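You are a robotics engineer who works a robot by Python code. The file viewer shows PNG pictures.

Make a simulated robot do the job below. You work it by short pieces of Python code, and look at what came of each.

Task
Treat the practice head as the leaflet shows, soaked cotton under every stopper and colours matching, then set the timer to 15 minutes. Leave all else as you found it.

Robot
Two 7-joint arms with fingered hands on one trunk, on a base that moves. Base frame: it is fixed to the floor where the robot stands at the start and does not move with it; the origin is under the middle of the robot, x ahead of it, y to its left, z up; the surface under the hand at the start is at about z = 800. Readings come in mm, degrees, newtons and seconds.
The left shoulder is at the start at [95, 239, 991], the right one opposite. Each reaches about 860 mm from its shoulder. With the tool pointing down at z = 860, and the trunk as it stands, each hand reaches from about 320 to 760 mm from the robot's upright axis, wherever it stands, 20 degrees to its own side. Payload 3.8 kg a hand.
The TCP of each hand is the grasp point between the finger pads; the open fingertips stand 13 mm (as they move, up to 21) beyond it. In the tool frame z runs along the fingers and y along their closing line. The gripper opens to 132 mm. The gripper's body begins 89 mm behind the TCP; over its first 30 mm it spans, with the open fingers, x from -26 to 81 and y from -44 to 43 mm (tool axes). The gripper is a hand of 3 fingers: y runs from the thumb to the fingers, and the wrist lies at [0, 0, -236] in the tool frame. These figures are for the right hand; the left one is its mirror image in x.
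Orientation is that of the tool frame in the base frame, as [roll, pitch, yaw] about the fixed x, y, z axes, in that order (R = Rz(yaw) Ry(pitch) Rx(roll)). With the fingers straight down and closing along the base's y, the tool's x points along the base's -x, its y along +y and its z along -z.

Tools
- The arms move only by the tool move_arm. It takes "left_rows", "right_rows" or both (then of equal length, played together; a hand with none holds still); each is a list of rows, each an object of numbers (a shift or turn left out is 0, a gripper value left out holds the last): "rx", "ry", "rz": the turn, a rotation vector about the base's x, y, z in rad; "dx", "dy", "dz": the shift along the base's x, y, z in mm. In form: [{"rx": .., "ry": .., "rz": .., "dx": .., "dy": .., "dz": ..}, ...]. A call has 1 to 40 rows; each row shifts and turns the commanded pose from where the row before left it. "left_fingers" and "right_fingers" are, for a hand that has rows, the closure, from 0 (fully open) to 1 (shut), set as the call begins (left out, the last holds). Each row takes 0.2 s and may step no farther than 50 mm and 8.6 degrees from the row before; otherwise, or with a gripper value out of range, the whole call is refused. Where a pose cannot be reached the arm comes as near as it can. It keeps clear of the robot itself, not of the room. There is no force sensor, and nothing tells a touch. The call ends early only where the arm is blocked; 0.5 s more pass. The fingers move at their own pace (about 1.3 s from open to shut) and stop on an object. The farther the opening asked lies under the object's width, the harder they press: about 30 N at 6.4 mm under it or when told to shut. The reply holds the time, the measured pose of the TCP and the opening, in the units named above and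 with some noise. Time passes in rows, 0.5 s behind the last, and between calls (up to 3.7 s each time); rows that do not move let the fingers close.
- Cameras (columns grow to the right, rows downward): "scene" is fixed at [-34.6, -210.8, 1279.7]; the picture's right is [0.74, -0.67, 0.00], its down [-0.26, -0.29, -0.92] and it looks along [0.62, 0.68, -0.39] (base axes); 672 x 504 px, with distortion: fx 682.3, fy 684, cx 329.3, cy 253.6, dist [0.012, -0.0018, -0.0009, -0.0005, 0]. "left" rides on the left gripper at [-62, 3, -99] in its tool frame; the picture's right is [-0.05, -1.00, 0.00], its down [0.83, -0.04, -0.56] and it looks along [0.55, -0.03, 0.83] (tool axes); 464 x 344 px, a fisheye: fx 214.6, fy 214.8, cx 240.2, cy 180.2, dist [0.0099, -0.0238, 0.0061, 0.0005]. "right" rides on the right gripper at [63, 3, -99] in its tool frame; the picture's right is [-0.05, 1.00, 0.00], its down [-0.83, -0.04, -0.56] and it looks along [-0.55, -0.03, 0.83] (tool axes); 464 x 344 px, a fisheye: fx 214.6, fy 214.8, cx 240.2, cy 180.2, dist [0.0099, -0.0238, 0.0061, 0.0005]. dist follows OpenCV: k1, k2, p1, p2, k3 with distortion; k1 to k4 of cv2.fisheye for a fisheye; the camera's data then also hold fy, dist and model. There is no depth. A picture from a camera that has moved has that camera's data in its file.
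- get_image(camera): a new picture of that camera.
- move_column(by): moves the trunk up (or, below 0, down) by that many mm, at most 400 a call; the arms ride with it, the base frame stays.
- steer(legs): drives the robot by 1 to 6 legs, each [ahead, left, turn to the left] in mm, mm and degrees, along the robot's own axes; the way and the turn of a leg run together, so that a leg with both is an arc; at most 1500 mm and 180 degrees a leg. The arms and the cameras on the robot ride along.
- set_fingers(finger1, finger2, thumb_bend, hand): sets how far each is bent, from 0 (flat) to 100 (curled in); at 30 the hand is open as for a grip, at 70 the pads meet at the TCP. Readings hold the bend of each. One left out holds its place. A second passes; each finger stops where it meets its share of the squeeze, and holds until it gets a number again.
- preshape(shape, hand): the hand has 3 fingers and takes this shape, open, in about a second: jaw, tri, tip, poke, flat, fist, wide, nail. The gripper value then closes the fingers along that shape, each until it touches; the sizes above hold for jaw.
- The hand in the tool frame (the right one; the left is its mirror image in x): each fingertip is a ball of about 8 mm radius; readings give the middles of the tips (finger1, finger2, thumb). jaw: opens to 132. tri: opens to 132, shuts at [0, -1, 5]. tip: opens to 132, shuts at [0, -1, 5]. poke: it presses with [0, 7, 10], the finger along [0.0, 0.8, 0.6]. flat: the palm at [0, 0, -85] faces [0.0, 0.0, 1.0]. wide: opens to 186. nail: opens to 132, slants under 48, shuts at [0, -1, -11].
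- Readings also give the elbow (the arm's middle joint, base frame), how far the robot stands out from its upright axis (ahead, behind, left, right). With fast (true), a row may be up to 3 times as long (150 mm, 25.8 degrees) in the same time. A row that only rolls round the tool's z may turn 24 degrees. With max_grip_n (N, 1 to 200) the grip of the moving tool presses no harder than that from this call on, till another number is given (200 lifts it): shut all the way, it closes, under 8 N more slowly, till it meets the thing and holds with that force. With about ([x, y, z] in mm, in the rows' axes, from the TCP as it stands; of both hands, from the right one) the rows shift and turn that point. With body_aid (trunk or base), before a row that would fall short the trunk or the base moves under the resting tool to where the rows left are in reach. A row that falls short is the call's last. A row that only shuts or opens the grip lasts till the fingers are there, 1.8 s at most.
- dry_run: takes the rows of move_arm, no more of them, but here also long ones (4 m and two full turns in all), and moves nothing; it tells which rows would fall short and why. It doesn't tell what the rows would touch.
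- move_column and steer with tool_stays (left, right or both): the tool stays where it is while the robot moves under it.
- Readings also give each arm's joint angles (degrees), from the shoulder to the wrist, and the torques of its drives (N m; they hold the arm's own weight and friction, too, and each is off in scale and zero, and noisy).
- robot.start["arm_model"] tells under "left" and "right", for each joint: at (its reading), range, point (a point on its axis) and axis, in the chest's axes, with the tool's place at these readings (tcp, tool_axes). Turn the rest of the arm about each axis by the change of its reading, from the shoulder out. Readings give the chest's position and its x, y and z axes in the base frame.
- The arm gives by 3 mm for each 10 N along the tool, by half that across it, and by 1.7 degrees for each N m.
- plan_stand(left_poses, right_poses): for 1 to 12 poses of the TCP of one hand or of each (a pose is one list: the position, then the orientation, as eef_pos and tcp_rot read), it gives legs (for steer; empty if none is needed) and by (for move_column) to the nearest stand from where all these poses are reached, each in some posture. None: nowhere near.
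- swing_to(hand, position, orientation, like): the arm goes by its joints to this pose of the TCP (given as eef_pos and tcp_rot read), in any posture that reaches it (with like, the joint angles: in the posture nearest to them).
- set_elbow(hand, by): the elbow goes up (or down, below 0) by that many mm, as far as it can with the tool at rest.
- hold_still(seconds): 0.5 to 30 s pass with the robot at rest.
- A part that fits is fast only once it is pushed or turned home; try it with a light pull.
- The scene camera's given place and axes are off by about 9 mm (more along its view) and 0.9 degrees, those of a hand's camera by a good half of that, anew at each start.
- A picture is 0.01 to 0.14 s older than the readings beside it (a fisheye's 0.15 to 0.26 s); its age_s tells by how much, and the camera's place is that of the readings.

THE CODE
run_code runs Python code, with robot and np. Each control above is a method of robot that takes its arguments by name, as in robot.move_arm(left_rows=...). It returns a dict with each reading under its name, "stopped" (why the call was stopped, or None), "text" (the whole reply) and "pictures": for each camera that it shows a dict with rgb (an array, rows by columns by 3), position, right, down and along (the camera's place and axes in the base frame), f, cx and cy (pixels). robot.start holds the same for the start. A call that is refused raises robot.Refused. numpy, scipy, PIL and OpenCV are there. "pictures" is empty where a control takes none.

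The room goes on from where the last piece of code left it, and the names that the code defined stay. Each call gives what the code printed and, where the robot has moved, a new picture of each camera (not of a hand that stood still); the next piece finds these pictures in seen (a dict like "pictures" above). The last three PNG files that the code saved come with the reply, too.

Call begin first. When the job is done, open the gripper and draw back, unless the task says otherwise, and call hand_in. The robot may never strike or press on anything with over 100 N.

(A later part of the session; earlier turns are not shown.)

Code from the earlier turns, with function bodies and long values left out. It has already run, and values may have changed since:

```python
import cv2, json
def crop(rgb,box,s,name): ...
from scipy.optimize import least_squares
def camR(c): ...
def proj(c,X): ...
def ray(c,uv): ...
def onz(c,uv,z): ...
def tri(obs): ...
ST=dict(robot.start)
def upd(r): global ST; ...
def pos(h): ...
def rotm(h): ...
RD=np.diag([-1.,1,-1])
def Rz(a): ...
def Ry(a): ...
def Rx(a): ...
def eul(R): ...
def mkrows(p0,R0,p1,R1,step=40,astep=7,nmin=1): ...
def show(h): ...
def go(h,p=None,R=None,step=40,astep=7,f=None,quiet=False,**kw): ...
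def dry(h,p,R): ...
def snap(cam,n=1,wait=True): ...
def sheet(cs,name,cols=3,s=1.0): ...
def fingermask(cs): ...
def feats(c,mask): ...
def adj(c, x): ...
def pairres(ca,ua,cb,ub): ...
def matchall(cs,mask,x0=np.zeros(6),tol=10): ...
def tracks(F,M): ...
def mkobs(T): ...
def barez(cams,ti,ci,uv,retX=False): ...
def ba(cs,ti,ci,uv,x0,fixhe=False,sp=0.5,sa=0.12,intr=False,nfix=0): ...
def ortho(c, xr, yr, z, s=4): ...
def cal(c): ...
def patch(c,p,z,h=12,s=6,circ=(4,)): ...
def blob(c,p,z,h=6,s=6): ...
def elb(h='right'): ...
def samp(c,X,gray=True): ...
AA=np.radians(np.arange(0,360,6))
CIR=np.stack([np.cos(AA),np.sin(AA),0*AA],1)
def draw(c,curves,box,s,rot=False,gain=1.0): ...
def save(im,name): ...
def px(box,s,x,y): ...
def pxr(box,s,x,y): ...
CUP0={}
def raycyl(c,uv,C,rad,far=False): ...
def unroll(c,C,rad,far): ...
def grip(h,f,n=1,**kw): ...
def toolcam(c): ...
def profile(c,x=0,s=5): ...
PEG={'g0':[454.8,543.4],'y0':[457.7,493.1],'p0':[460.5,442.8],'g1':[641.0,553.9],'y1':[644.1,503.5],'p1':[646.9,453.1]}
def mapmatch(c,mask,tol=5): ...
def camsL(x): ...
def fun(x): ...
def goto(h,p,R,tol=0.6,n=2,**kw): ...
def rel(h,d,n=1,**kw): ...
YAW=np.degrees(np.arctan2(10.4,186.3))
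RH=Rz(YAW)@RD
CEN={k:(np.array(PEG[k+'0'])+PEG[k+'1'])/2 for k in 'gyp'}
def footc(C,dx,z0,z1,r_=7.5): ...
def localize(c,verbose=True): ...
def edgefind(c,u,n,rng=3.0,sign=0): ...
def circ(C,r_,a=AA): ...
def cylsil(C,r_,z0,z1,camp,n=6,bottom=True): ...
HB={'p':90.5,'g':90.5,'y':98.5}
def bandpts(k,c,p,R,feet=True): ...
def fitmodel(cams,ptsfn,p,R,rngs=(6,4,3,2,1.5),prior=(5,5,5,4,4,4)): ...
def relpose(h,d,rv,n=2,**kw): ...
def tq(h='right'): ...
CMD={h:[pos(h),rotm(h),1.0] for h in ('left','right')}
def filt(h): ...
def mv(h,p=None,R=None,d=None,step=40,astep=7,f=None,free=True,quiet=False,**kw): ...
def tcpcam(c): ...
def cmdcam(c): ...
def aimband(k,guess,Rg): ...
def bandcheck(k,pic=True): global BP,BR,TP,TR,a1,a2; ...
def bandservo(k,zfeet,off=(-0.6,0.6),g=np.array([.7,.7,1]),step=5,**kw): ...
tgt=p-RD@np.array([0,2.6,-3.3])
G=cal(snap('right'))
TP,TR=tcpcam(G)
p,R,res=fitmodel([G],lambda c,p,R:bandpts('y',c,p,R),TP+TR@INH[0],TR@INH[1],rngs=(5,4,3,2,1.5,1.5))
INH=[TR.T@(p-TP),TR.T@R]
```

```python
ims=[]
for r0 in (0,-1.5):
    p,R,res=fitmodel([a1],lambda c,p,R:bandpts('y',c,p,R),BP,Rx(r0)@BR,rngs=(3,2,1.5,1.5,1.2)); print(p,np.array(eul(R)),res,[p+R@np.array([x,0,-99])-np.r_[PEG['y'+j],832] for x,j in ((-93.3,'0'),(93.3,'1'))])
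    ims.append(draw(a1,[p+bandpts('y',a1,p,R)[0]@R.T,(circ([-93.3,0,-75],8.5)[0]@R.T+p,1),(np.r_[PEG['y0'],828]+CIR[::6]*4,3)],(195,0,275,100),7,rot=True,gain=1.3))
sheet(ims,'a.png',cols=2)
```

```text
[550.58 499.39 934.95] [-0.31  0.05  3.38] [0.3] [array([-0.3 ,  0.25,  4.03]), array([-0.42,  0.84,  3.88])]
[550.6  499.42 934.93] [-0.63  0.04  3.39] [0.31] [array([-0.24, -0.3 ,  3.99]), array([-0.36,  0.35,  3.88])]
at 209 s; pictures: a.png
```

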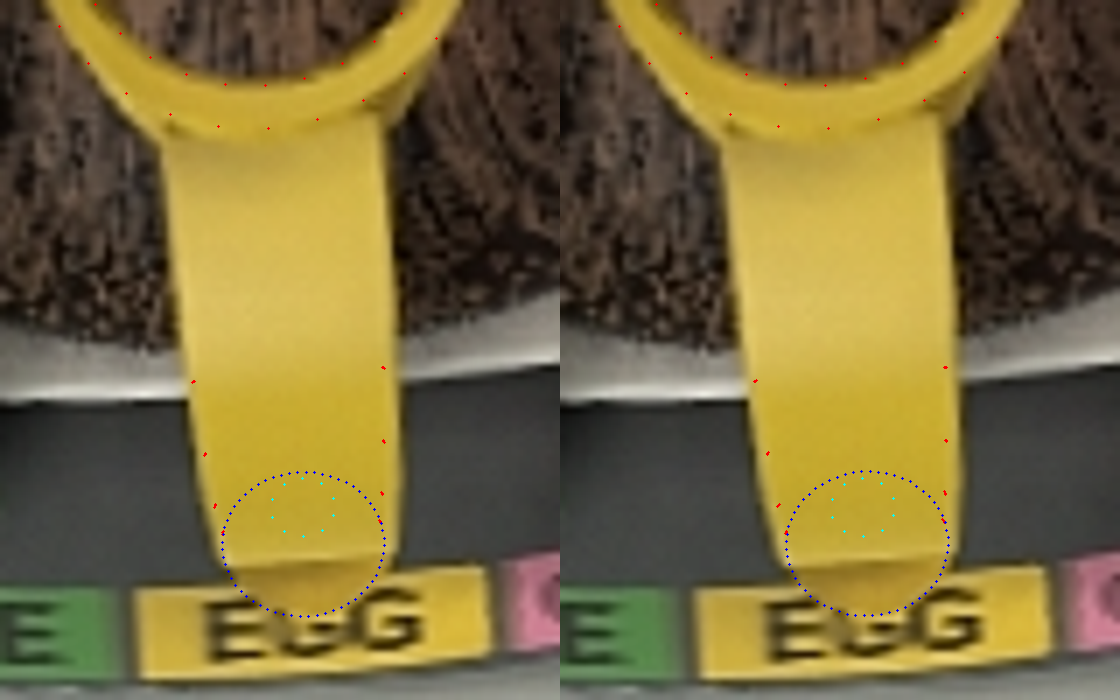

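```python
mv('right',d=[0,-0.2,-1],R=Rx(0.9)@CMD['right'][1])
mv('right',d=[0,0,-11],step=2.5); tq()
ft=bandcheck('y',pic=False)
if abs(ft[0][2]-ft[1][2])<3 and max(ft[0][2],ft[1][2])<827:
    mv('right',d=[0,0,812.5-(ft[0][2]+ft[1][2])/2],step=2.5); tq()
    ft=bandcheck('y',pic=False)
    mv('right',d=[0,0,-3.5],step=1.5,free=False); tq()
    ft=bandcheck('y')
```

```text
right pos [550.2 493.5 929.9] rot [ 178.     0.2 -177.7] w 23.1 q [118.2   7.5 -73.2  60.8  93.4 -89.8 -14. ] t 209.1
right pos [549.1 493.4 919.4] rot [ 178.1    0.2 -177.7] w 23.4 q [117.2   7.1 -73.6  60.9  92.6 -89.  -13.8] t 210.5
torques [12.46  6.35  6.64 -1.5   0.04  0.16  0.12]
tcp by camera - cmd [-0.68  0.26 -0.39]
band [549.76 498.74 922.88] rpy [ 1.1  -0.01  3.04] res [0.36, 0.35] inhand [-0.31  4.22 -3.05] [-0.74  0.16  0.78]
feet - pegs [-1.19  2.59 -8.13] [-1.25  2.08 -8.08]
right pos [550.  494.  908.4] rot [ 178.1    0.2 -177.7] w 23.4 q [117.    6.9 -75.5  60.8  93.3 -87.4 -14. ] t 212.2
torques [11.83  6.55  6.34 -1.54 -0.03  0.27  0.18]
tcp by camera - cmd [-0.24  0.49 -0.59]
band [550.05 498.97 911.6 ] rpy [0.7  0.14 3.  ] res [0.36, 0.48] inhand [-0.2   4.26 -3.4 ] [-1.12  0.34  0.73]
feet - pegs [ -1.12   2.18 -19.17] [ -1.18   1.55 -19.62]
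right pos [550.2 495.2 907.2] rot [ 178.     0.2 -177.7] w 23.4 q [116.9   7.  -75.5  61.   93.1 -87.2 -13.9] t 213.5
torques [ 9.82  5.96  4.66 -1.3  -0.04  0.3   0.14]
tcp by camera - cmd [-0.21  0.37  2.3 ]
band [550.04 498.86 911.66] rpy [0.63 0.24 2.96] res [0.34, 0.4] inhand [-0.15  4.29 -4.07] [-1.21  0.48  0.74]
feet - pegs [ -1.31   2.02 -18.93] [ -1.36   1.24 -19.72]
at 214 s; pictures: scene, right, a.png
```

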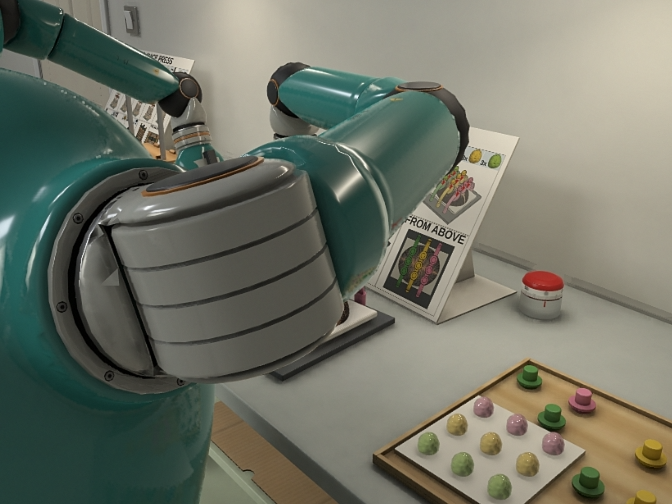

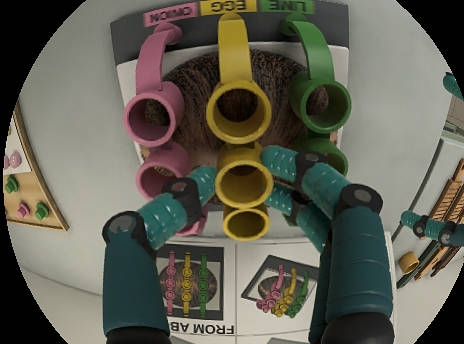

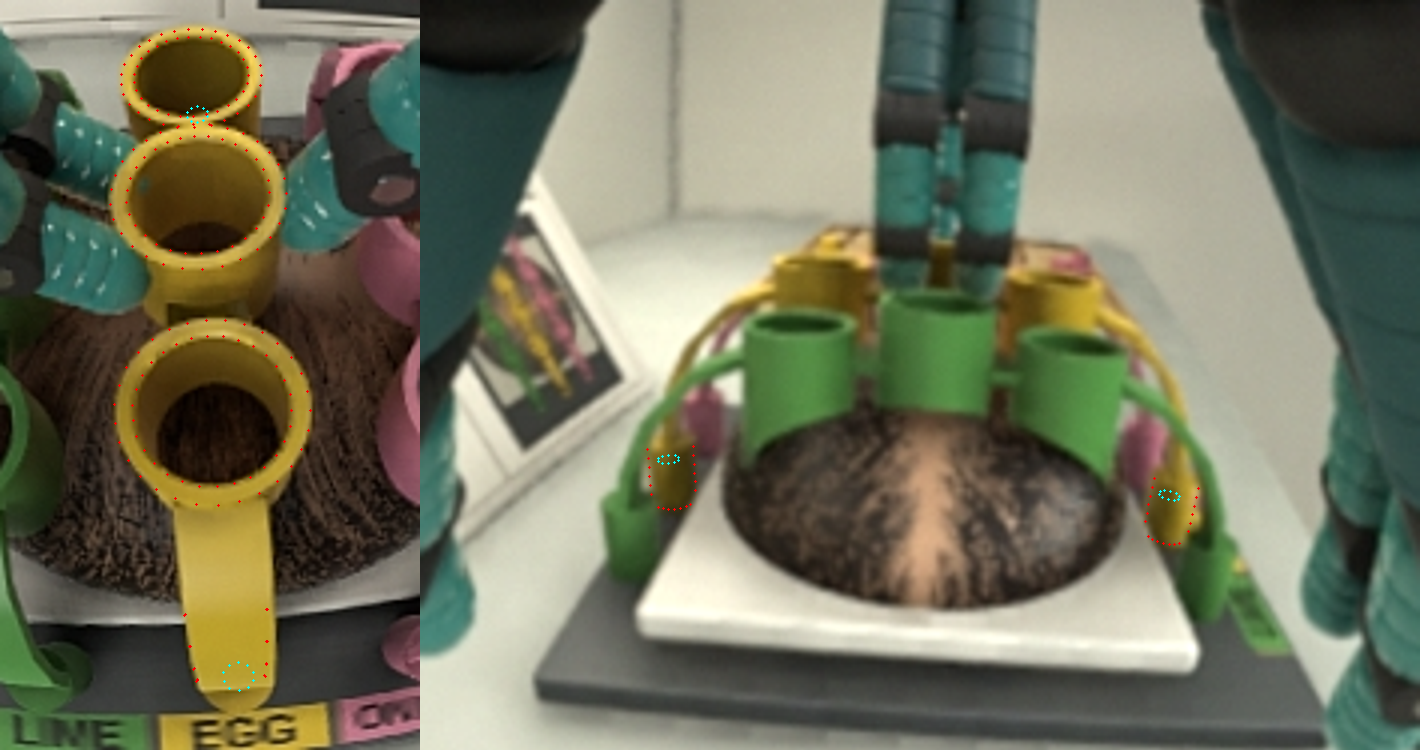

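```python
mv('right',d=[0,0,3],free=False)
r=upd(robot.set_fingers(finger1=61,finger2=61,thumb_bend=62.3,hand='right')); print(ST['right_fingertips'],ST['right_bend'])
mv('right',d=[0,0.5,8],step=2)
mv('right',d=[0,0,25],step=8)
grip('right',0.0)
mv('right',[575,498,965],RH)
H1=localize(snap('right'))
mv('right',[530,498,960],RH)
H2=localize(snap('right'))
CUP={}
for k in 'gyp':
    p,R,res=fitmodel([H1,H2],lambda c,p,R:bandpts(k,c,p,R,feet=False),np.r_[CEN[k]+[-.6,.6],812.5+HB[k]],Rz(YAW),rngs=(3,2,1.5,1.5),prior=(3,3,3,.5,.5,.5))
    print(k,p,np.array(eul(R)),res)
    for i in range(3): CUP[k,i]=p+R@np.array([38*(i-1),0,-7.5*abs(i-1)])
cur2=[CUP[k]+CIR[::2]*r_ for k in CUP for r_ in (13,16)]
save(draw(H2,cur2,(110,30,370,240),4,rot=True,gain=1.2),'a.png')
```

```text
right pos [550.2 495.2 907.6] rot [ 178.1    0.2 -177.7] w 23.4 q [117.    7.  -75.4  60.9  93.2 -87.4 -13.9] t 214.6
[[12.4, 23.1, 5.1], [-12.6, 23.7, 5.3], [0.1, -21.9, 4.4]] [61.0, 61.0, 62.0]
right pos [550.2 495.  917.2] rot [ 178.1    0.2 -177.7] w 31.2 q [117.6   7.  -74.8  60.6  93.5 -88.1 -14.1] t 216.8
right pos [549.9 495.9 940.7] rot [ 178.1    0.2 -177.7] w 31.9 q [119.5   7.6 -73.1  60.5  94.5 -90.3 -14.1] t 218.0
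w 131.7 tips [[12.0, 73.7, 5.0], [-11.7, 73.9, 5.3], [-0.3, -75.7, 5.7]] bend [30.0, 30.0, 27.0]
right pos [574.5 496.9 963.7] rot [ 179.9    0.  -176.8] w 131.7 q [123.1   3.2 -72.1  46.8  95.3 -94.2 -23.3] t 220.1
right inl 264 / 274 tcp shift [ 1.47  0.09 -0.72] rot [-0.04  0.03 -0.12]
right pos [529.8 497.8 959.6] rot [-180.     0.3 -177. ] w 131.7 q [122.3   7.3 -73.   62.5  96.5 -92.6 -11.7] t 221.4
right inl 295 / 309 tcp shift [ 0.32 -0.75 -0.62] rot [-0.02  0.02 -0.01]
g [547.67 548.69 903.29] [-0.33 -0.02  3.03] [0.24, 0.26]
y [550.41 498.86 911.42] [ 0.03 -0.5   3.15] [0.24, 0.3]
p [553.4  448.69 903.26] [0.37 0.09 3.16] [0.23, 0.24]
at 222 s; pictures: scene, right, a.png
```

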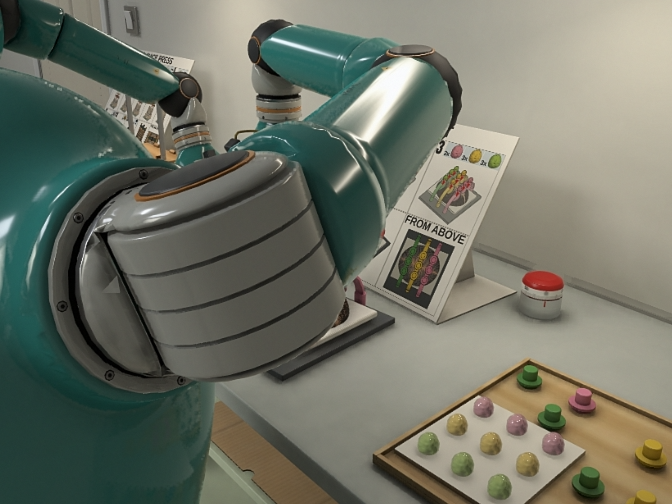

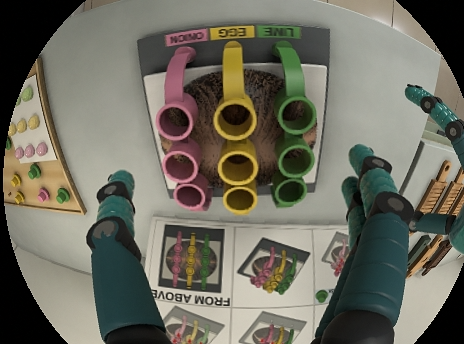

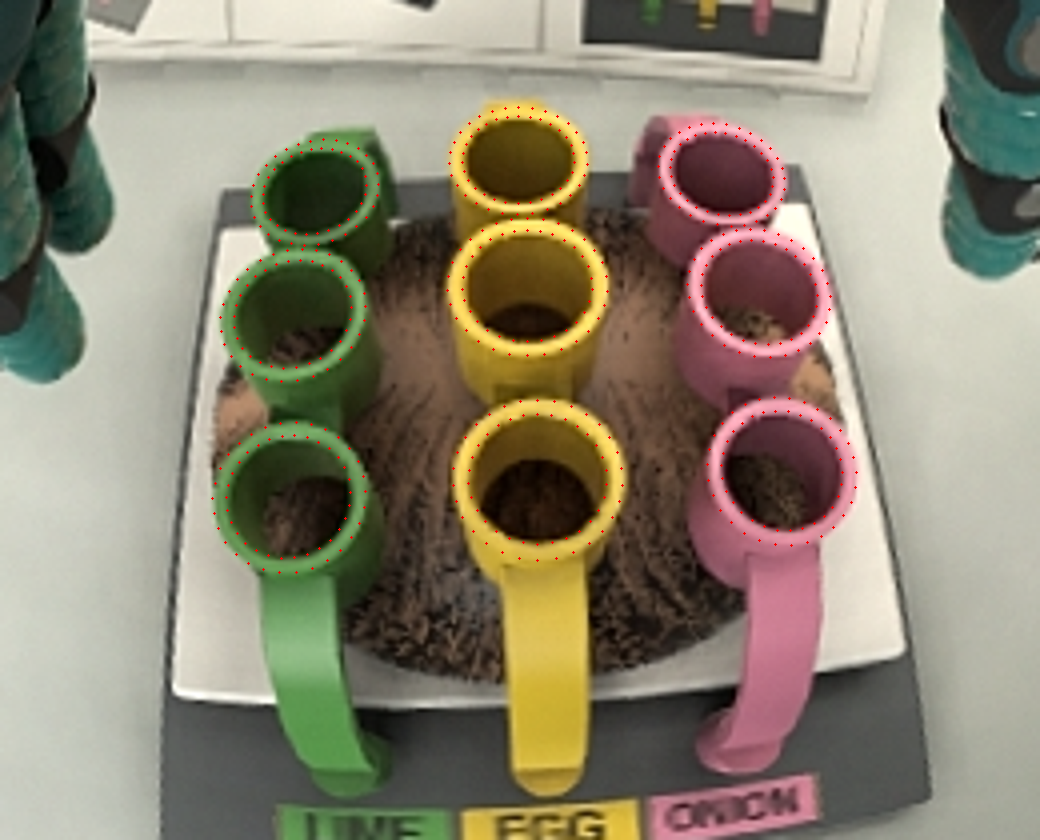

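```python
mv('right',[540,300,970],RD,quiet=True)
SV=[]
for p,R in [([530,125,900],RD),([470,120,860],Ry(-25)@RD),([530,160,890],Rx(-15)@Rz(-90)@RD),([640,90,900],RD),([640,0,890],RD),([520,-10,890],RD),([560,20,860],Rx(-30)@Rz(-90)@RD)]:
    mv('right',d=[0,0,20],quiet=True)
    mv('right',p,R); SV.append(cmdcam(snap('right')))
sheet(SV,'a.png',cols=4)
crop(np.rot90(SV[1]['rgb'],2),(110,90,340,260),5,'b.png')
crop(np.rot90(SV[6]['rgb'],2),(90,100,370,290),4.5,'c.png')
```

```text
right pos [531.1 126.5 898.6] rot [179.8   0.  180. ] w 131.7 q [ 96.9  69.6 -70.4 117.3  92.8 -86.4 -20.4] t 225.5
chest axes: [[0.9354, -0.0014, -0.3535], [0.0016, 1.0, 0.0003], [0.3535, -0.0008, 0.9354]]
right pos [483.1 121.4 871.6] rot [-180.    20.1  179.9] w 131.7 q [ 81.6  74.1 -63.5 143.9  63.1 -87.   -0.2] t 227.7
Traceback (most recent call last):
  File "code47", line 6, in <module>
    mv('right',p,R); SV.append(cmdcam(snap('right')))
    ~~^^^^^^^^^^^^^
  File "code36", line 20, in mv
    print(r['text'].splitlines()[-1]); CMD[h]=[pos(h),rotm(h),1.0]; show(h); raise RuntimeError('move did not complete')
                                                                             ^^^^^^^^^^^^^^^^^^^^^^^^^^^^^^^^^^^^^^^^^^^
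RuntimeError: move did not complete
at 228 s; pictures: scene, right
```

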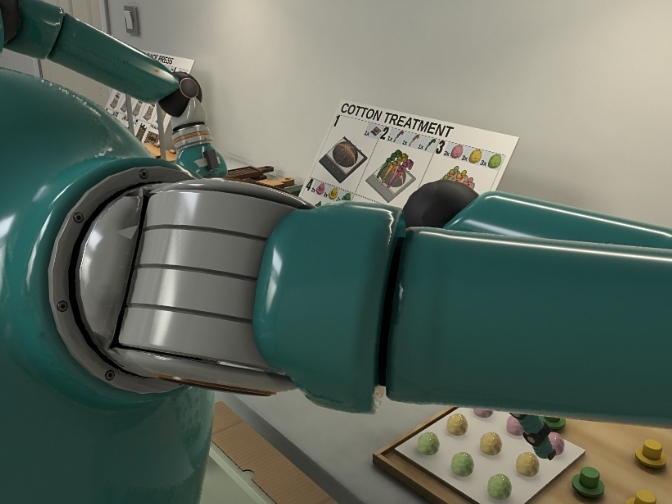

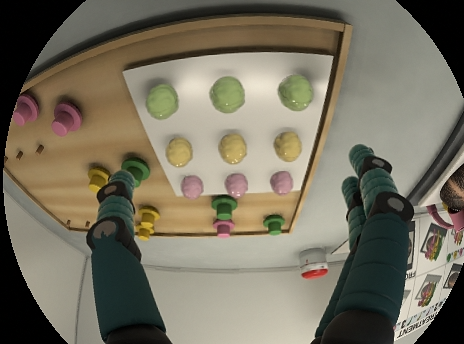

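```python
SV.append(cal(snap('right')))
for p,R in [([540,160,900],Rx(-15)@Rz(-90)@RD),([640,90,900],RD),([640,0,890],RD),([520,-10,890],RD),([570,40,875],Rx(-25)@Rz(-90)@RD)]:
    mv('right',d=[0,0,20],quiet=True)
    mv('right',p,R); SV.append(cmdcam(snap('right')))
sheet(SV,'a.png',cols=4)
crop(np.rot90(SV[1]['rgb'],2),(130,100,340,290),5,'b.png')
crop(np.rot90(SV[6]['rgb'],2),(90,100,370,290),4.5,'c.png')
```

```text
right pos [539.8 159.3 900.7] rot [-180.    15.2   90.2] w 131.7 q [ 103.    53.4  -74.7  109.8   88.6 -101.4   78.5] t 231.9
right pos [641.   90.9 899.1] rot [179.8  -0.1 179.8] w 131.7 q [ 99.   63.4 -72.   90.3  93.4 -87.7 -41.1] t 235.9
right pos [641.7  -2.1 890. ] rot [179.7   0.  179.8] w 131.7 q [ 93.3  72.6 -69.7  88.2  93.6 -86.2 -52.9] t 238.1
right pos [519.5 -12.1 890. ] rot [-179.9   -0.1  179.7] w 131.7 q [ 86.1  90.1 -68.3 117.9  94.4 -80.4 -41.1] t 240.4
right pos [570.8  40.2 875. ] rot [179.9  24.9  89.8] w 131.7 q [  97.3   62.8  -77.9  107.    78.9 -103.4   65.5] t 244.9
at 245 s; pictures: scene, right, a.png, b.png, c.png
```

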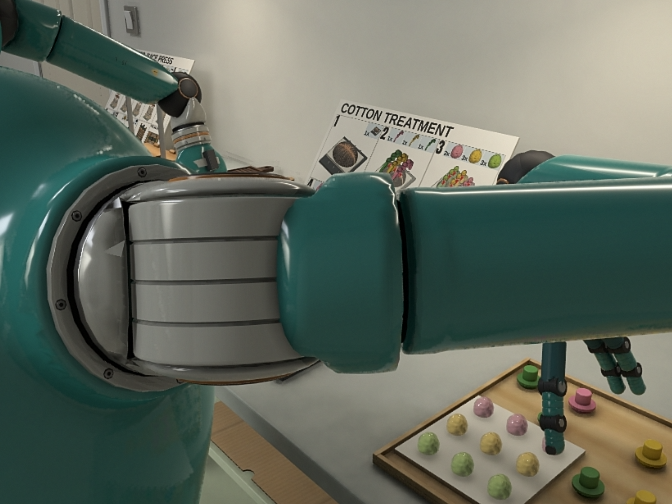

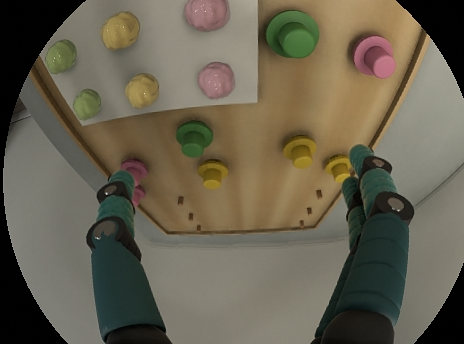

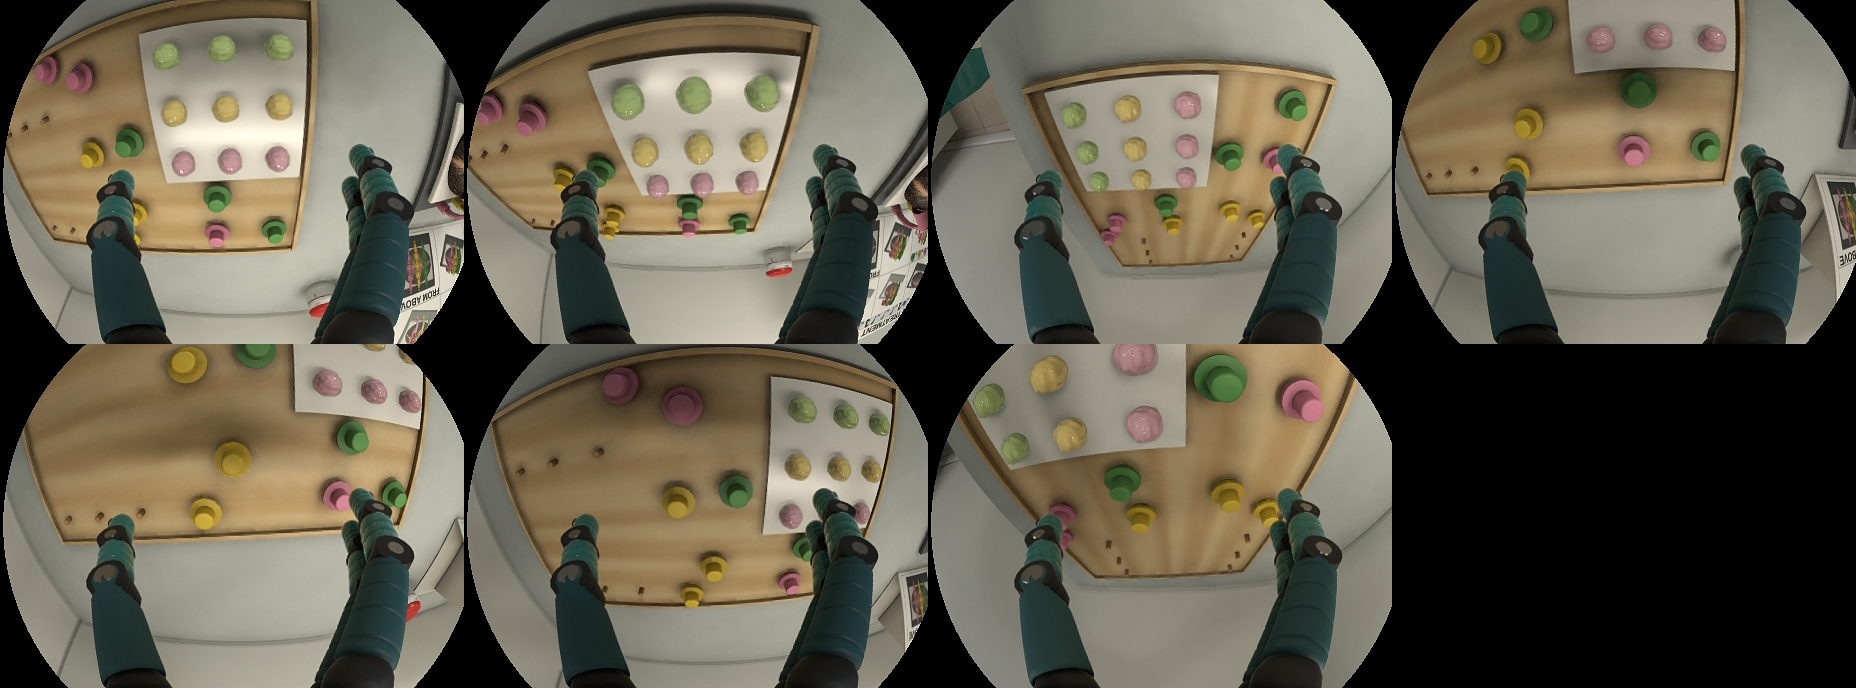

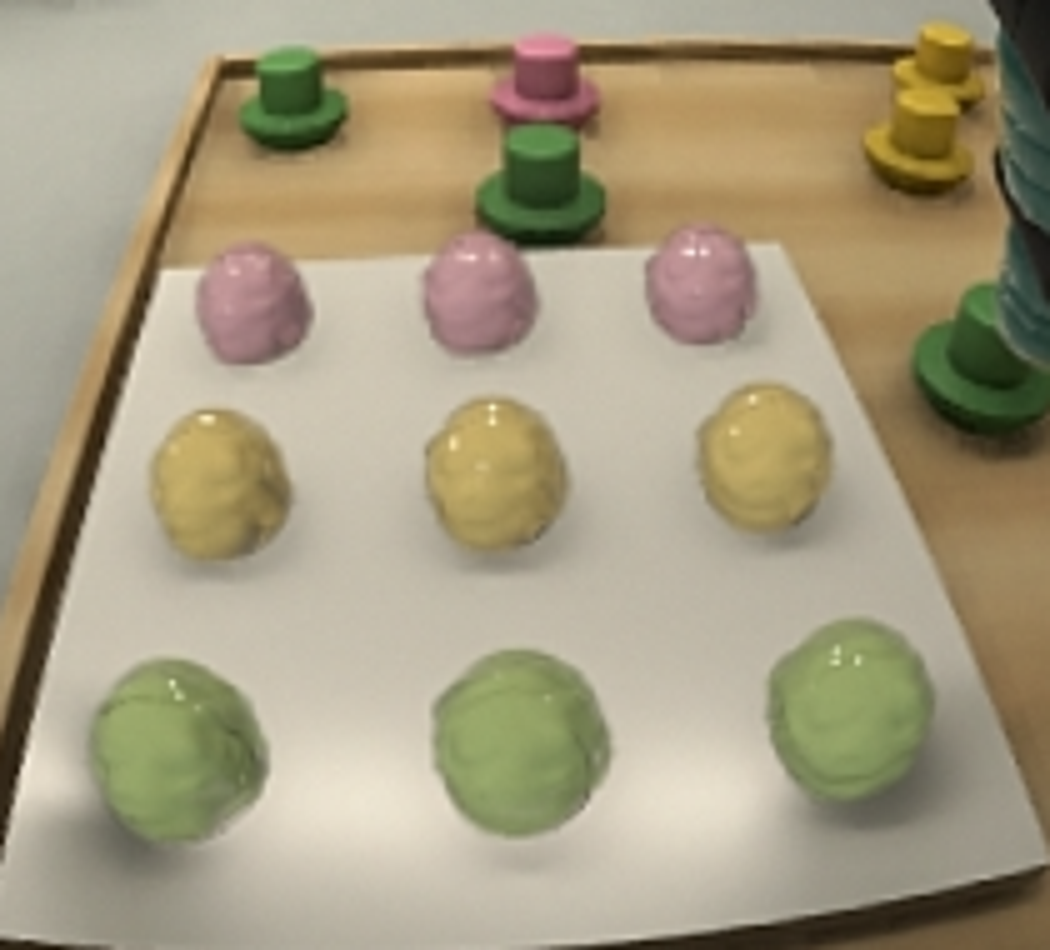

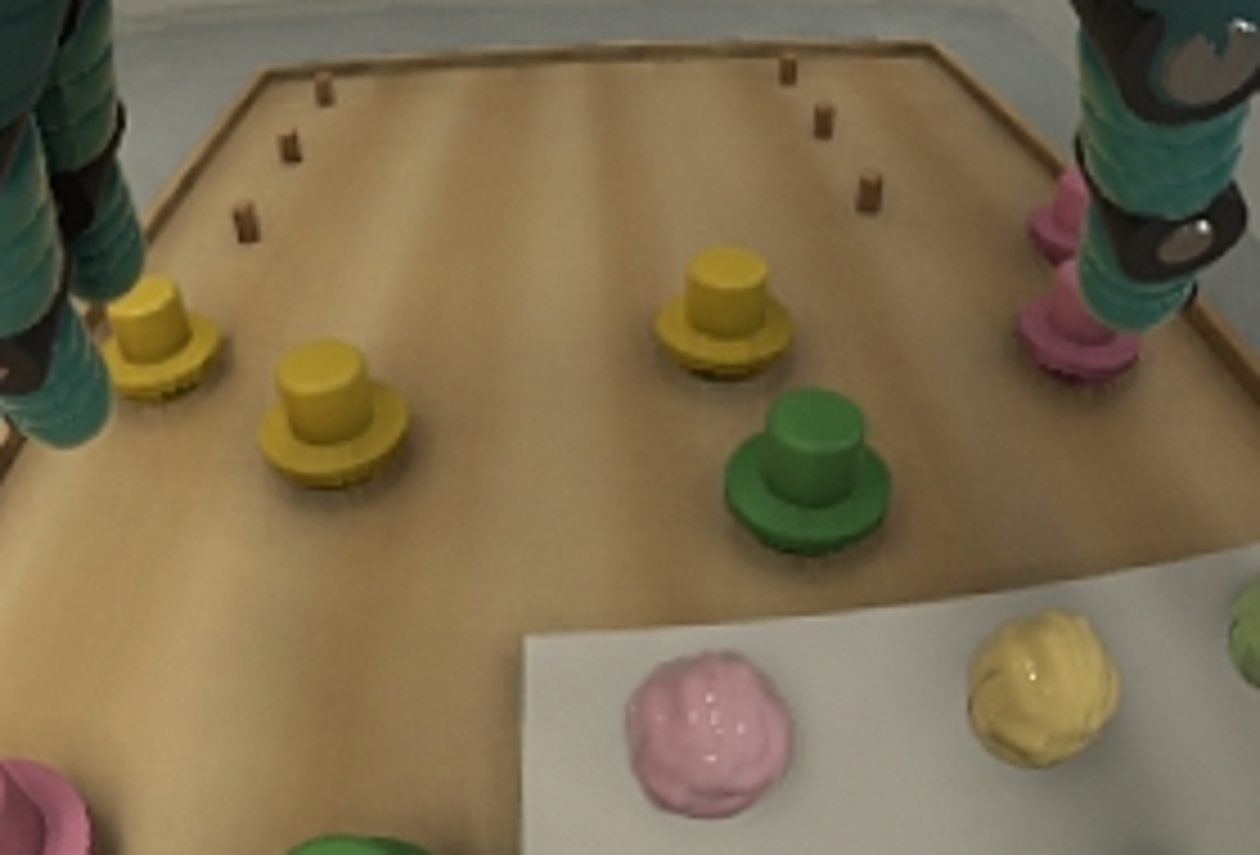

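```python
def sphpts(c,p,rad,rz=None):
    rz=rad if rz is None else rz
    Sx=np.array([rad,rad,rz]); o=(c['position']-p)/Sx; d=np.linalg.norm(o); a=o/d
    e1=np.cross(a,[0.3,1,0.1]); e1/=np.linalg.norm(e1); e2=np.cross(a,e1); A=AA[::2]
    Pm=a/d+np.sqrt(1-1/d**2)*(np.cos(A)[:,None]*e1+np.sin(A)[:,None]*e2); Tm=-np.sin(A)[:,None]*e1+np.cos(A)[:,None]*e2
    return Pm*Sx,Tm*Sx/rad
def fitgen(cams,fn,x0,prior,rngs=(6,4,3,2,1.5)):
    # fn(c,x)-> world points, tangents
    x=np.array(x0,float); x0=x.copy(); pri=np.array(prior,float)
    for rng in rngs:
        D=[]
        for c in cams:
            Xw,Tw=fn(c,x); u=proj(c,Xw); t=proj(c,Xw+0.1*Tw)-u; t/=np.linalg.norm(t,axis=1)[:,None]; n=np.stack([t[:,1],-t[:,0]],1)
            d,g=edgefind(c,u,n,rng); ok=(g>4)&(u[:,0]>3)&(u[:,0]<460)&(u[:,1]>3)&(u[:,1]<340)
            if 'occ' in c: ok&=~c['occ'][np.clip(u[:,1].round().astype(int),0,343),np.clip(u[:,0].round().astype(int),0,463)]
            D.append((c,ok,n[ok],(u+n*d[:,None])[ok]))
        def fun(x):
            e=np.concatenate([((proj(c,fn(c,x)[0][ok])-q)*n).sum(1) for c,ok,n,q in D if ok.any()])/max(0.6,rng/3)
            return np.r_[np.sign(e)*np.sqrt(np.log1p(e*e)),(x-x0)/pri]
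        x=least_squares(fun,x).x
    return x,[round(float(np.median(abs(((proj(c,fn(c,x)[0][ok])-q)*n).sum(1)))),2) if ok.any() else None for c,ok,n,q in D]
def occl(c):
    hsv=cv2.cvtColor(np.asarray(c['rgb']).astype(np.uint8),cv2.COLOR_RGB2HSV)
    m=((hsv[...,0]>78)&(hsv[...,0]<105)&(hsv[...,1]>70))|(hsv[...,2]<38)
    c['occ']=cv2.dilate(cv2.morphologyEx(m.astype(np.uint8),cv2.MORPH_OPEN,np.ones((3,3))),np.ones((7,7)))>0; return c
def ballfn(c,x):
    Pm,Tm=sphpts(c,x[:3],x[3],x[4]); return x[:3]+Pm,Tm
for c in SV: occl(c)
BALL={}
g0={'g':[(166,54),(221,47),(278,46)],'y':[(173,112),(225,107),(279,105)],'p':[(182,162),(229,160),(277,158)]}
for k in g0:
    for i,u in enumerate(g0[k]):
        x,res=fitgen([SV[0],SV[1],SV[2],SV[5],SV[6]],ballfn,np.r_[onz(SV[0],u,819)[0],10.5,10.5],[5,5,5,2,2]); BALL[k,i]=x; print(k,i,x,res)
print('plate corners',tri([(SV[0],np.array([139.3,33.5])),(SV[1],np.array([589.-464,69.5]))]), tri([(SV[0],np.array([166.,182.5])),(SV[6],pxr((90,100,370,290),4.5,525,636))]))
sheet([draw(SV[j],[ballfn(SV[j],BALL[k])[0] for k in BALL],(100,20,330,220),3.5) for j in (0,1)],'a.png',cols=2)
```

```text
g 0 [459.28  73.57 820.64  11.58  12.23] [1.21, 0.38, 0.47, 0.47, 1.24]
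g 1 [458.77 117.83 820.55  11.52  12.7 ] [0.72, 0.49, 0.66, 0.56, 1.16]
g 2 [458.62 162.79 819.99  11.42  13.54] [0.63, 0.38, 0.95, 0.79, None]
y 0 [509.78  73.17 819.78  11.25  11.99] [0.95, 0.43, 0.28, 0.74, 1.03]
y 1 [509.66 116.88 818.95  11.46  12.47] [0.41, 0.79, 0.23, 1.08, 0.78]
y 2 [509.31 162.84 819.16  11.45  12.96] [0.39, 0.42, 0.53, 1.23, None]
p 0 [559.95  71.82 819.53  11.63  13.27] [0.51, 1.09, 0.44, 1.15, 0.67]
p 1 [560.09 117.29 819.07  11.94  12.46] [0.41, 0.73, 0.24, 1.06, 0.88]
p 2 [559.73 162.8  819.34  11.9   12.52] [0.37, 0.46, 0.31, 1.31, None]
plate corners (array([432.3 ,  48.14, 813.12]), [[2.0, 0.0], [-2.6, 0.5]]) (array([586.57,  44.45, 811.44]), [[0.2, -0.2], [0.2, 0.4]])
at 245 s; pictures: a.png
```

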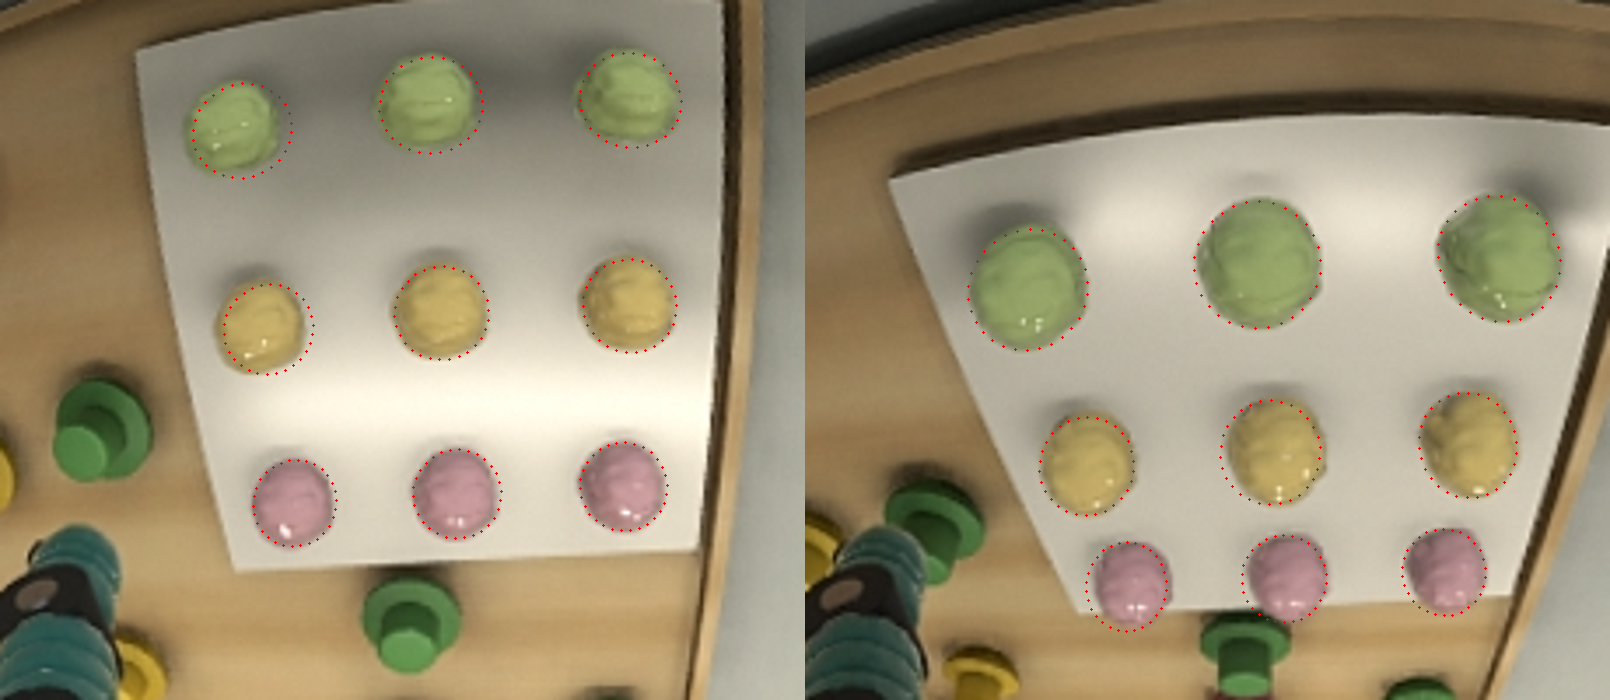

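```python
def mv(h,p=None,R=None,d=None,step=40,astep=7,f=None,free=True,quiet=False,**kw):
    p0,R0,n=CMD[h]
    p=(p0 if p is None else np.array(p,float))+(0 if d is None else np.array(d,float)); R=R0 if R is None else R
    rows=mkrows(p0,R0,p,R,step,astep)
    while rows:
        a={h+'_rows':rows[:40]}; rows=rows[40:]
        if f is not None: a[h+'_fingers']=f
        r=upd(robot.move_arm(**a,**kw))
        if r.get('stopped') or 'short' in r['text']:
            print([l for l in r['text'].splitlines() if 'short' in l or 'stop' in l]); CMD[h]=[pos(h),rotm(h),1.0]; show(h); raise RuntimeError('move did not complete')
    CMD[h]=[p,R,n]
    if free: filt(h)
    if not quiet: show(h)
    return r
BT=np.array([0,3.2,5.5])   # ball centre in the tool frame
def seeball(c,guess,zs=0.5,rngs=(6,4,3,2)):
    occl(c); return fitgen([c],ballfn,np.r_[guess,11.4,12.0],[5,5,zs,.3,.3],rngs)
def pickball(key,R=RD):
    global LOG
    b=BALL[key][:3].copy(); b[2]=819.7
    mv('right',b-R@BT+[0,0,80],R,f=0.77,quiet=True)
    mv('right',d=[0,0,-48],step=25,quiet=True)
    c=cmdcam(snap('right')); x,res=seeball(c,b); print('ball',x,res,'w',ST['right_gripper_width'])
    assert np.linalg.norm(x[:2]-b[:2])<5
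    LOG=[draw(c,[ballfn(c,x)[0]],(160,70,320,230),2.5)]
    b[:2]=x[:2]
    mv('right',b-R@BT+[0,0,22],step=10,quiet=True)
    mv('right',b-R@BT,step=6,quiet=True)
    c=cmdcam(snap('right')); LOG.append(draw(c,[ballfn(c,np.r_[b,11.4,12])[0]],(160,70,320,230),2.5))
    grip('right',1.0,max_grip_n=2.5)
    upd(robot.hold_still(seconds=0.5))
    mv('right',d=[0,0,24],step=6,quiet=True)
    mv('right',d=[0,0,36],step=18,quiet=True)
    c=cmdcam(snap('right')); p,Rr,_=CMD['right']; x,res=seeball(c,p+Rr@BT,zs=1.5,rngs=(5,3,2)); ih=Rr.T@(x[:3]-p)
    print('held at',ih,res,'w',ST['right_gripper_width'],ST['right_fingertips'])
    LOG.append(draw(c,[ballfn(c,x)[0]],(160,70,320,230),2.5))
    return ih
mv('right',d=[0,0,30],quiet=True)
mv('right',[520,75,910],RD,quiet=True)
ih=pickball(('g',0))
sheet(LOG,'a.png')
```

```text
ball [460.43  72.26 819.83  11.74  12.17] [0.52] w 29.0
w 19.6 tips [[13.0, 16.4, 4.6], [-11.4, 16.5, 5.1], [-0.3, -20.7, 3.8]] bend [65.0, 65.0, 63.0]
held at [1.41 2.58 3.81] [0.53] w 19.4 [[11.7, 14.9, 4.4], [-12.4, 14.7, 5.2], [0.2, -19.3, 3.9]]
at 258 s; pictures: scene, right, a.png
```

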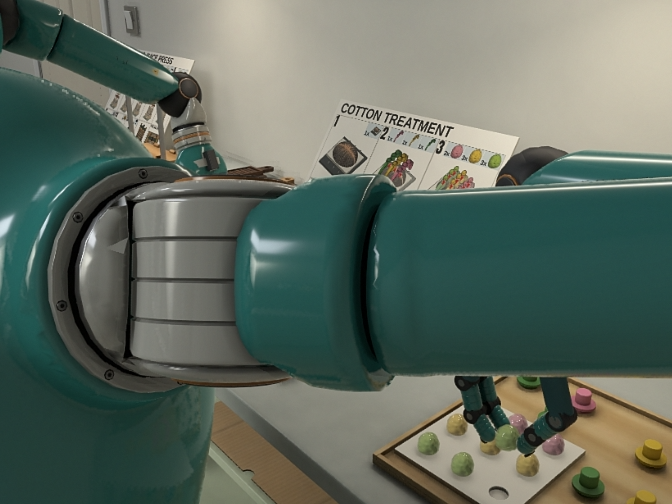

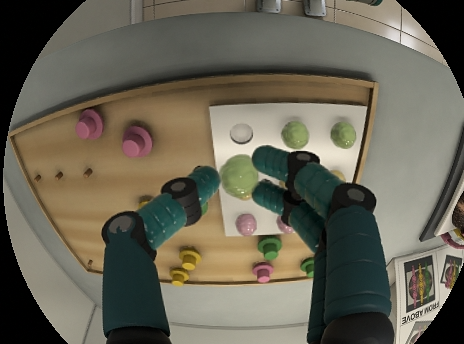

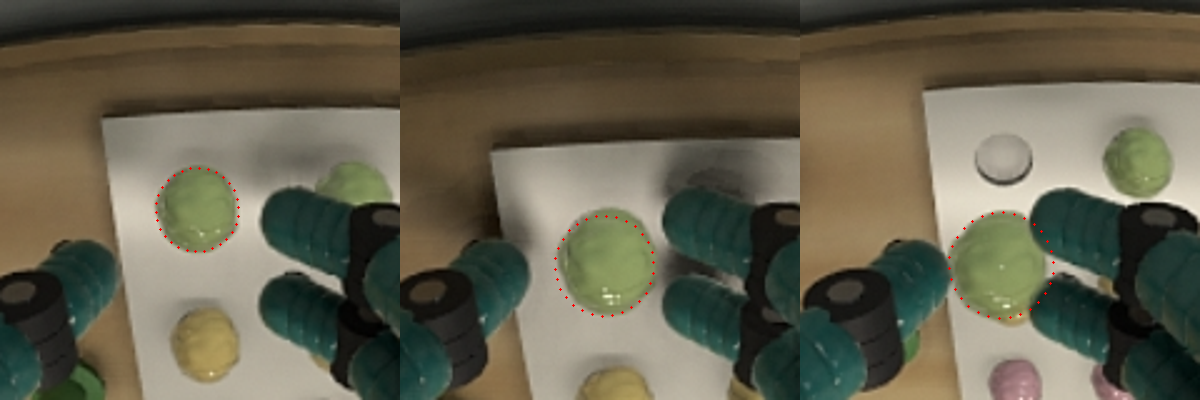

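```python
def overcup(key,ih,hover=28):
    C=CUP[key]; z=max(CMD['right'][0][2],955)
    mv('right',[CMD['right'][0][0],CMD['right'][0][1],z],quiet=True)
    t=C-RH@ih
    mv('right',[t[0],t[1],z],RH,step=35,quiet=True)
    mv('right',[t[0],t[1],C[2]+hover+4.5],step=15,quiet=True)
    c=localize(snap('right'),False); tp,tR=tcpcam(c); e=C-(tp+tR@ih); print('cup - held',e)
    assert np.linalg.norm(e[:2])<5
    return c,e
def dropball(key,ih):
    C=CUP[key]; ih=np.array([np.clip(ih[0]*.5,-1,1),np.clip(ih[1]-.6,0.5,3),4.5])
    c,e=overcup(key,ih)
    mv('right',d=e+[0,0,10.0],step=6,quiet=True)
    c=localize(snap('right'),False); tp,tR=tcpcam(c); e=C-(tp+tR@ih); print('at rim: cup - held',e,'w',ST['right_gripper_width'])
    if np.linalg.norm(e[:2])>1.2: mv('right',d=[e[0],e[1],0],quiet=True)
    LOG.append(draw(c,[C+CIR[::2]*13],(160,70,320,230),2.5))
    grip('right',0.78,n=3)
    LOG.append(draw(snap('right'),[],(160,70,320,230),2.5))
    mv('right',d=[0,0,14],step=7,quiet=True)
    mv('right',[C[0]+40,C[1],955],step=25,quiet=True)
    LOG.append(draw(snap('right'),[],(160,20,320,180),2.5,gain=1.4))
dropball(('g',2),ih)
sheet(LOG[3:],'a.png')
```

```text
['right hand out of reach, approached as far as the arm can: row 15 (row 15: the arm is stretched; short by 17.0 mm and 0.0 degrees)']
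right pos [581.7 533.1 952.2] rot [-179.9   -0.1 -176.6] w 19.0 q [128.1 -15.6 -69.1  10.5  92.4 -94.4 -40.7] t 262.9
Traceback (most recent call last):
  File "code51", line 23, in <module>
    dropball(('g',2),ih)
    ~~~~~~~~^^^^^^^^^^^^
  File "code51", line 13, in dropball
    c,e=overcup(key,ih)
        ~~~~~~~^^^^^^^^
  File "code51", line 6, in overcup
    mv('right',[t[0],t[1],z],RH,step=35,quiet=True)
    ~~^^^^^^^^^^^^^^^^^^^^^^^^^^^^^^^^^^^^^^^^^^^^^
  File "code50", line 11, in mv
    print([l for l in r['text'].splitlines() if 'short' in l or 'stop' in l]); CMD[h]=[pos(h),rotm(h),1.0]; show(h); raise RuntimeError('move did not complete')
                                                                                                                     ^^^^^^^^^^^^^^^^^^^^^^^^^^^^^^^^^^^^^^^^^^^
RuntimeError: move did not complete
at 263 s; pictures: scene, right
```

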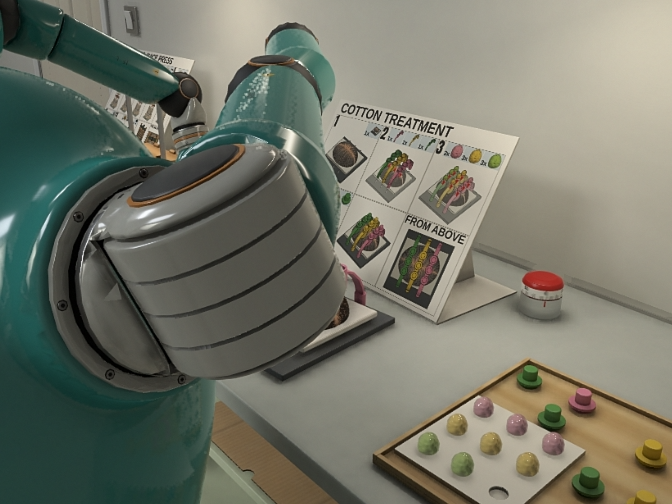

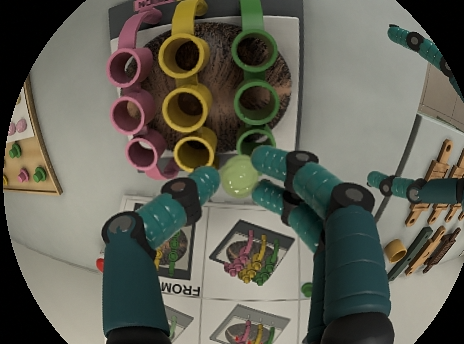

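```python
mv('right',[560,450,960],RH,quiet=True)
mv('left',[548,660,900],quiet=True)
r=upd(robot.steer(legs=[[10,70,0]])); print(ST['robot x, y, heading'],ST['stands out'])
upd(robot.hold_still(seconds=0.5))
CMD={h:[pos(h),rotm(h),1.0] for h in ('left','right')}
mv('left',[548,705,890],Rx(-25)@Rz(93)@RD)
LOG=LOG[:3]
dropball(('g',2),ih)
sheet(LOG[3:],'a.png')
```

```text
[100.1, 383.2, -0.2] [541.0, 280.0, 578.0, 308.0]
left pos [547.7 705.4 889. ] rot [178.4 -24.7 -86.4] w 131.8 q [-45.1 126.9  46.1  97.9 -40.2  54.9  11. ] t 267.8
cup - held [ -1.39  -0.48 -27.19]
at rim: cup - held [-0.78 -0.58 -9.77] w 19.0
w 30.1 tips [[12.5, 22.4, 5.1], [-11.8, 22.2, 4.9], [-0.3, -24.1, 4.4]] bend [62.0, 61.0, 60.0]
at 276 s; pictures: scene, right, left, a.png
```

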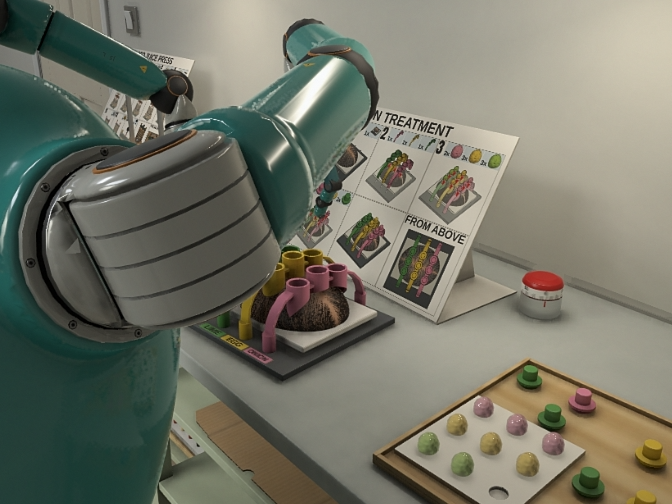

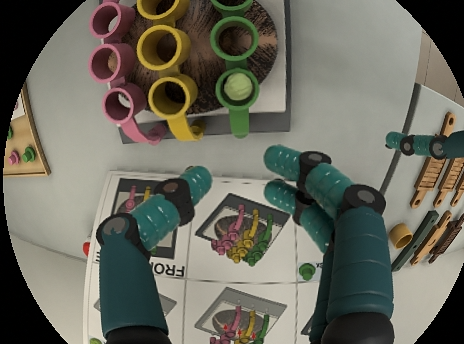

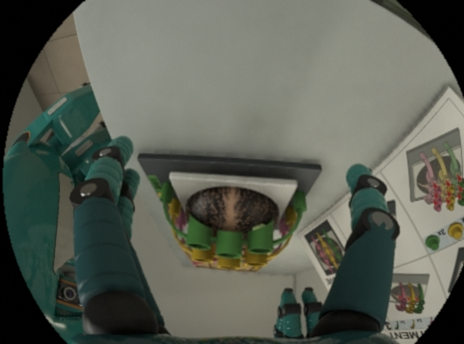

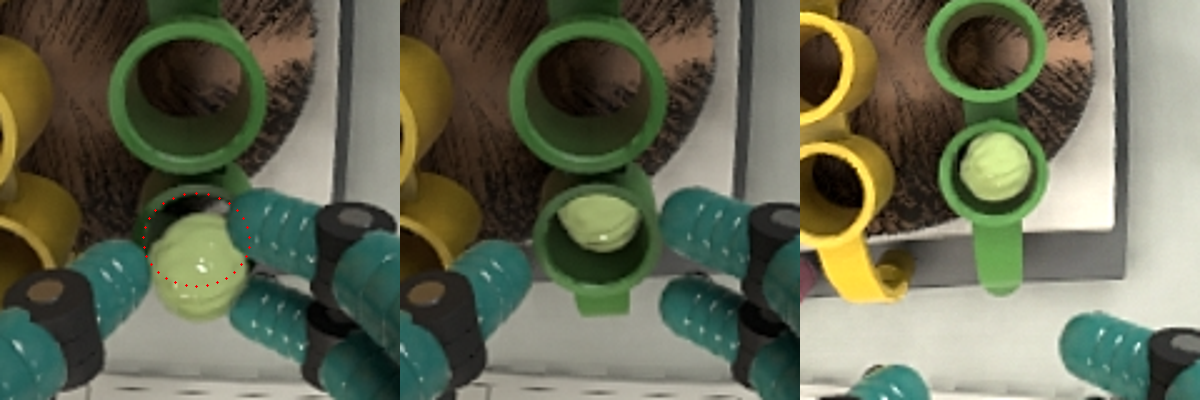

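```python
def doball(bk,ck):
    R=RD if bk[1]<2 else Rz(-90)@RD
    mv('right',[530,320,955],RD,quiet=True)
    ih=pickball(bk,R)
    assert 15<ST['right_gripper_width']<24 and np.linalg.norm(ih-[0.5,2.4,4.5])<4, 'grip looks wrong'
    dropball(ck,ih)
    return list(LOG)
ALL=[]
for bk,ck in ((('g',1),('g',1)),(('g',2),('g',0))):
    ALL+=doball(bk,ck)
sheet(ALL,'a.png',cols=6,s=0.65)
```

```text
ball [459.39 118.14 819.81  11.67  12.16] [0.58] w 31.0
w 16.0 tips [[12.0, 16.2, 5.6], [-11.7, 17.1, 4.6], [0.1, -19.4, 5.3]] bend [65.0, 65.0, 65.0]
held at [1.17 3.93 3.66] [0.33] w 14.9 [[12.9, 15.5, 6.4], [-12.0, 16.2, 4.2], [-0.7, -17.5, 3.9]]
Traceback (most recent call last):
  File "code53", line 11, in <module>
    ALL+=doball(bk,ck)
         ~~~~~~^^^^^^^
  File "code53", line 6, in doball
    assert 15<ST['right_gripper_width']<24 and np.linalg.norm(ih-[0.5,2.4,4.5])<4, 'grip looks wrong'
           ^^^^^^^^^^^^^^^^^^^^^^^^^^^^^^^^^^^^^^^^^^^^^^^^^^^^^^^^^^^^^^^^^^^^^^
AssertionError: grip looks wrong
at 287 s; pictures: scene, right
```

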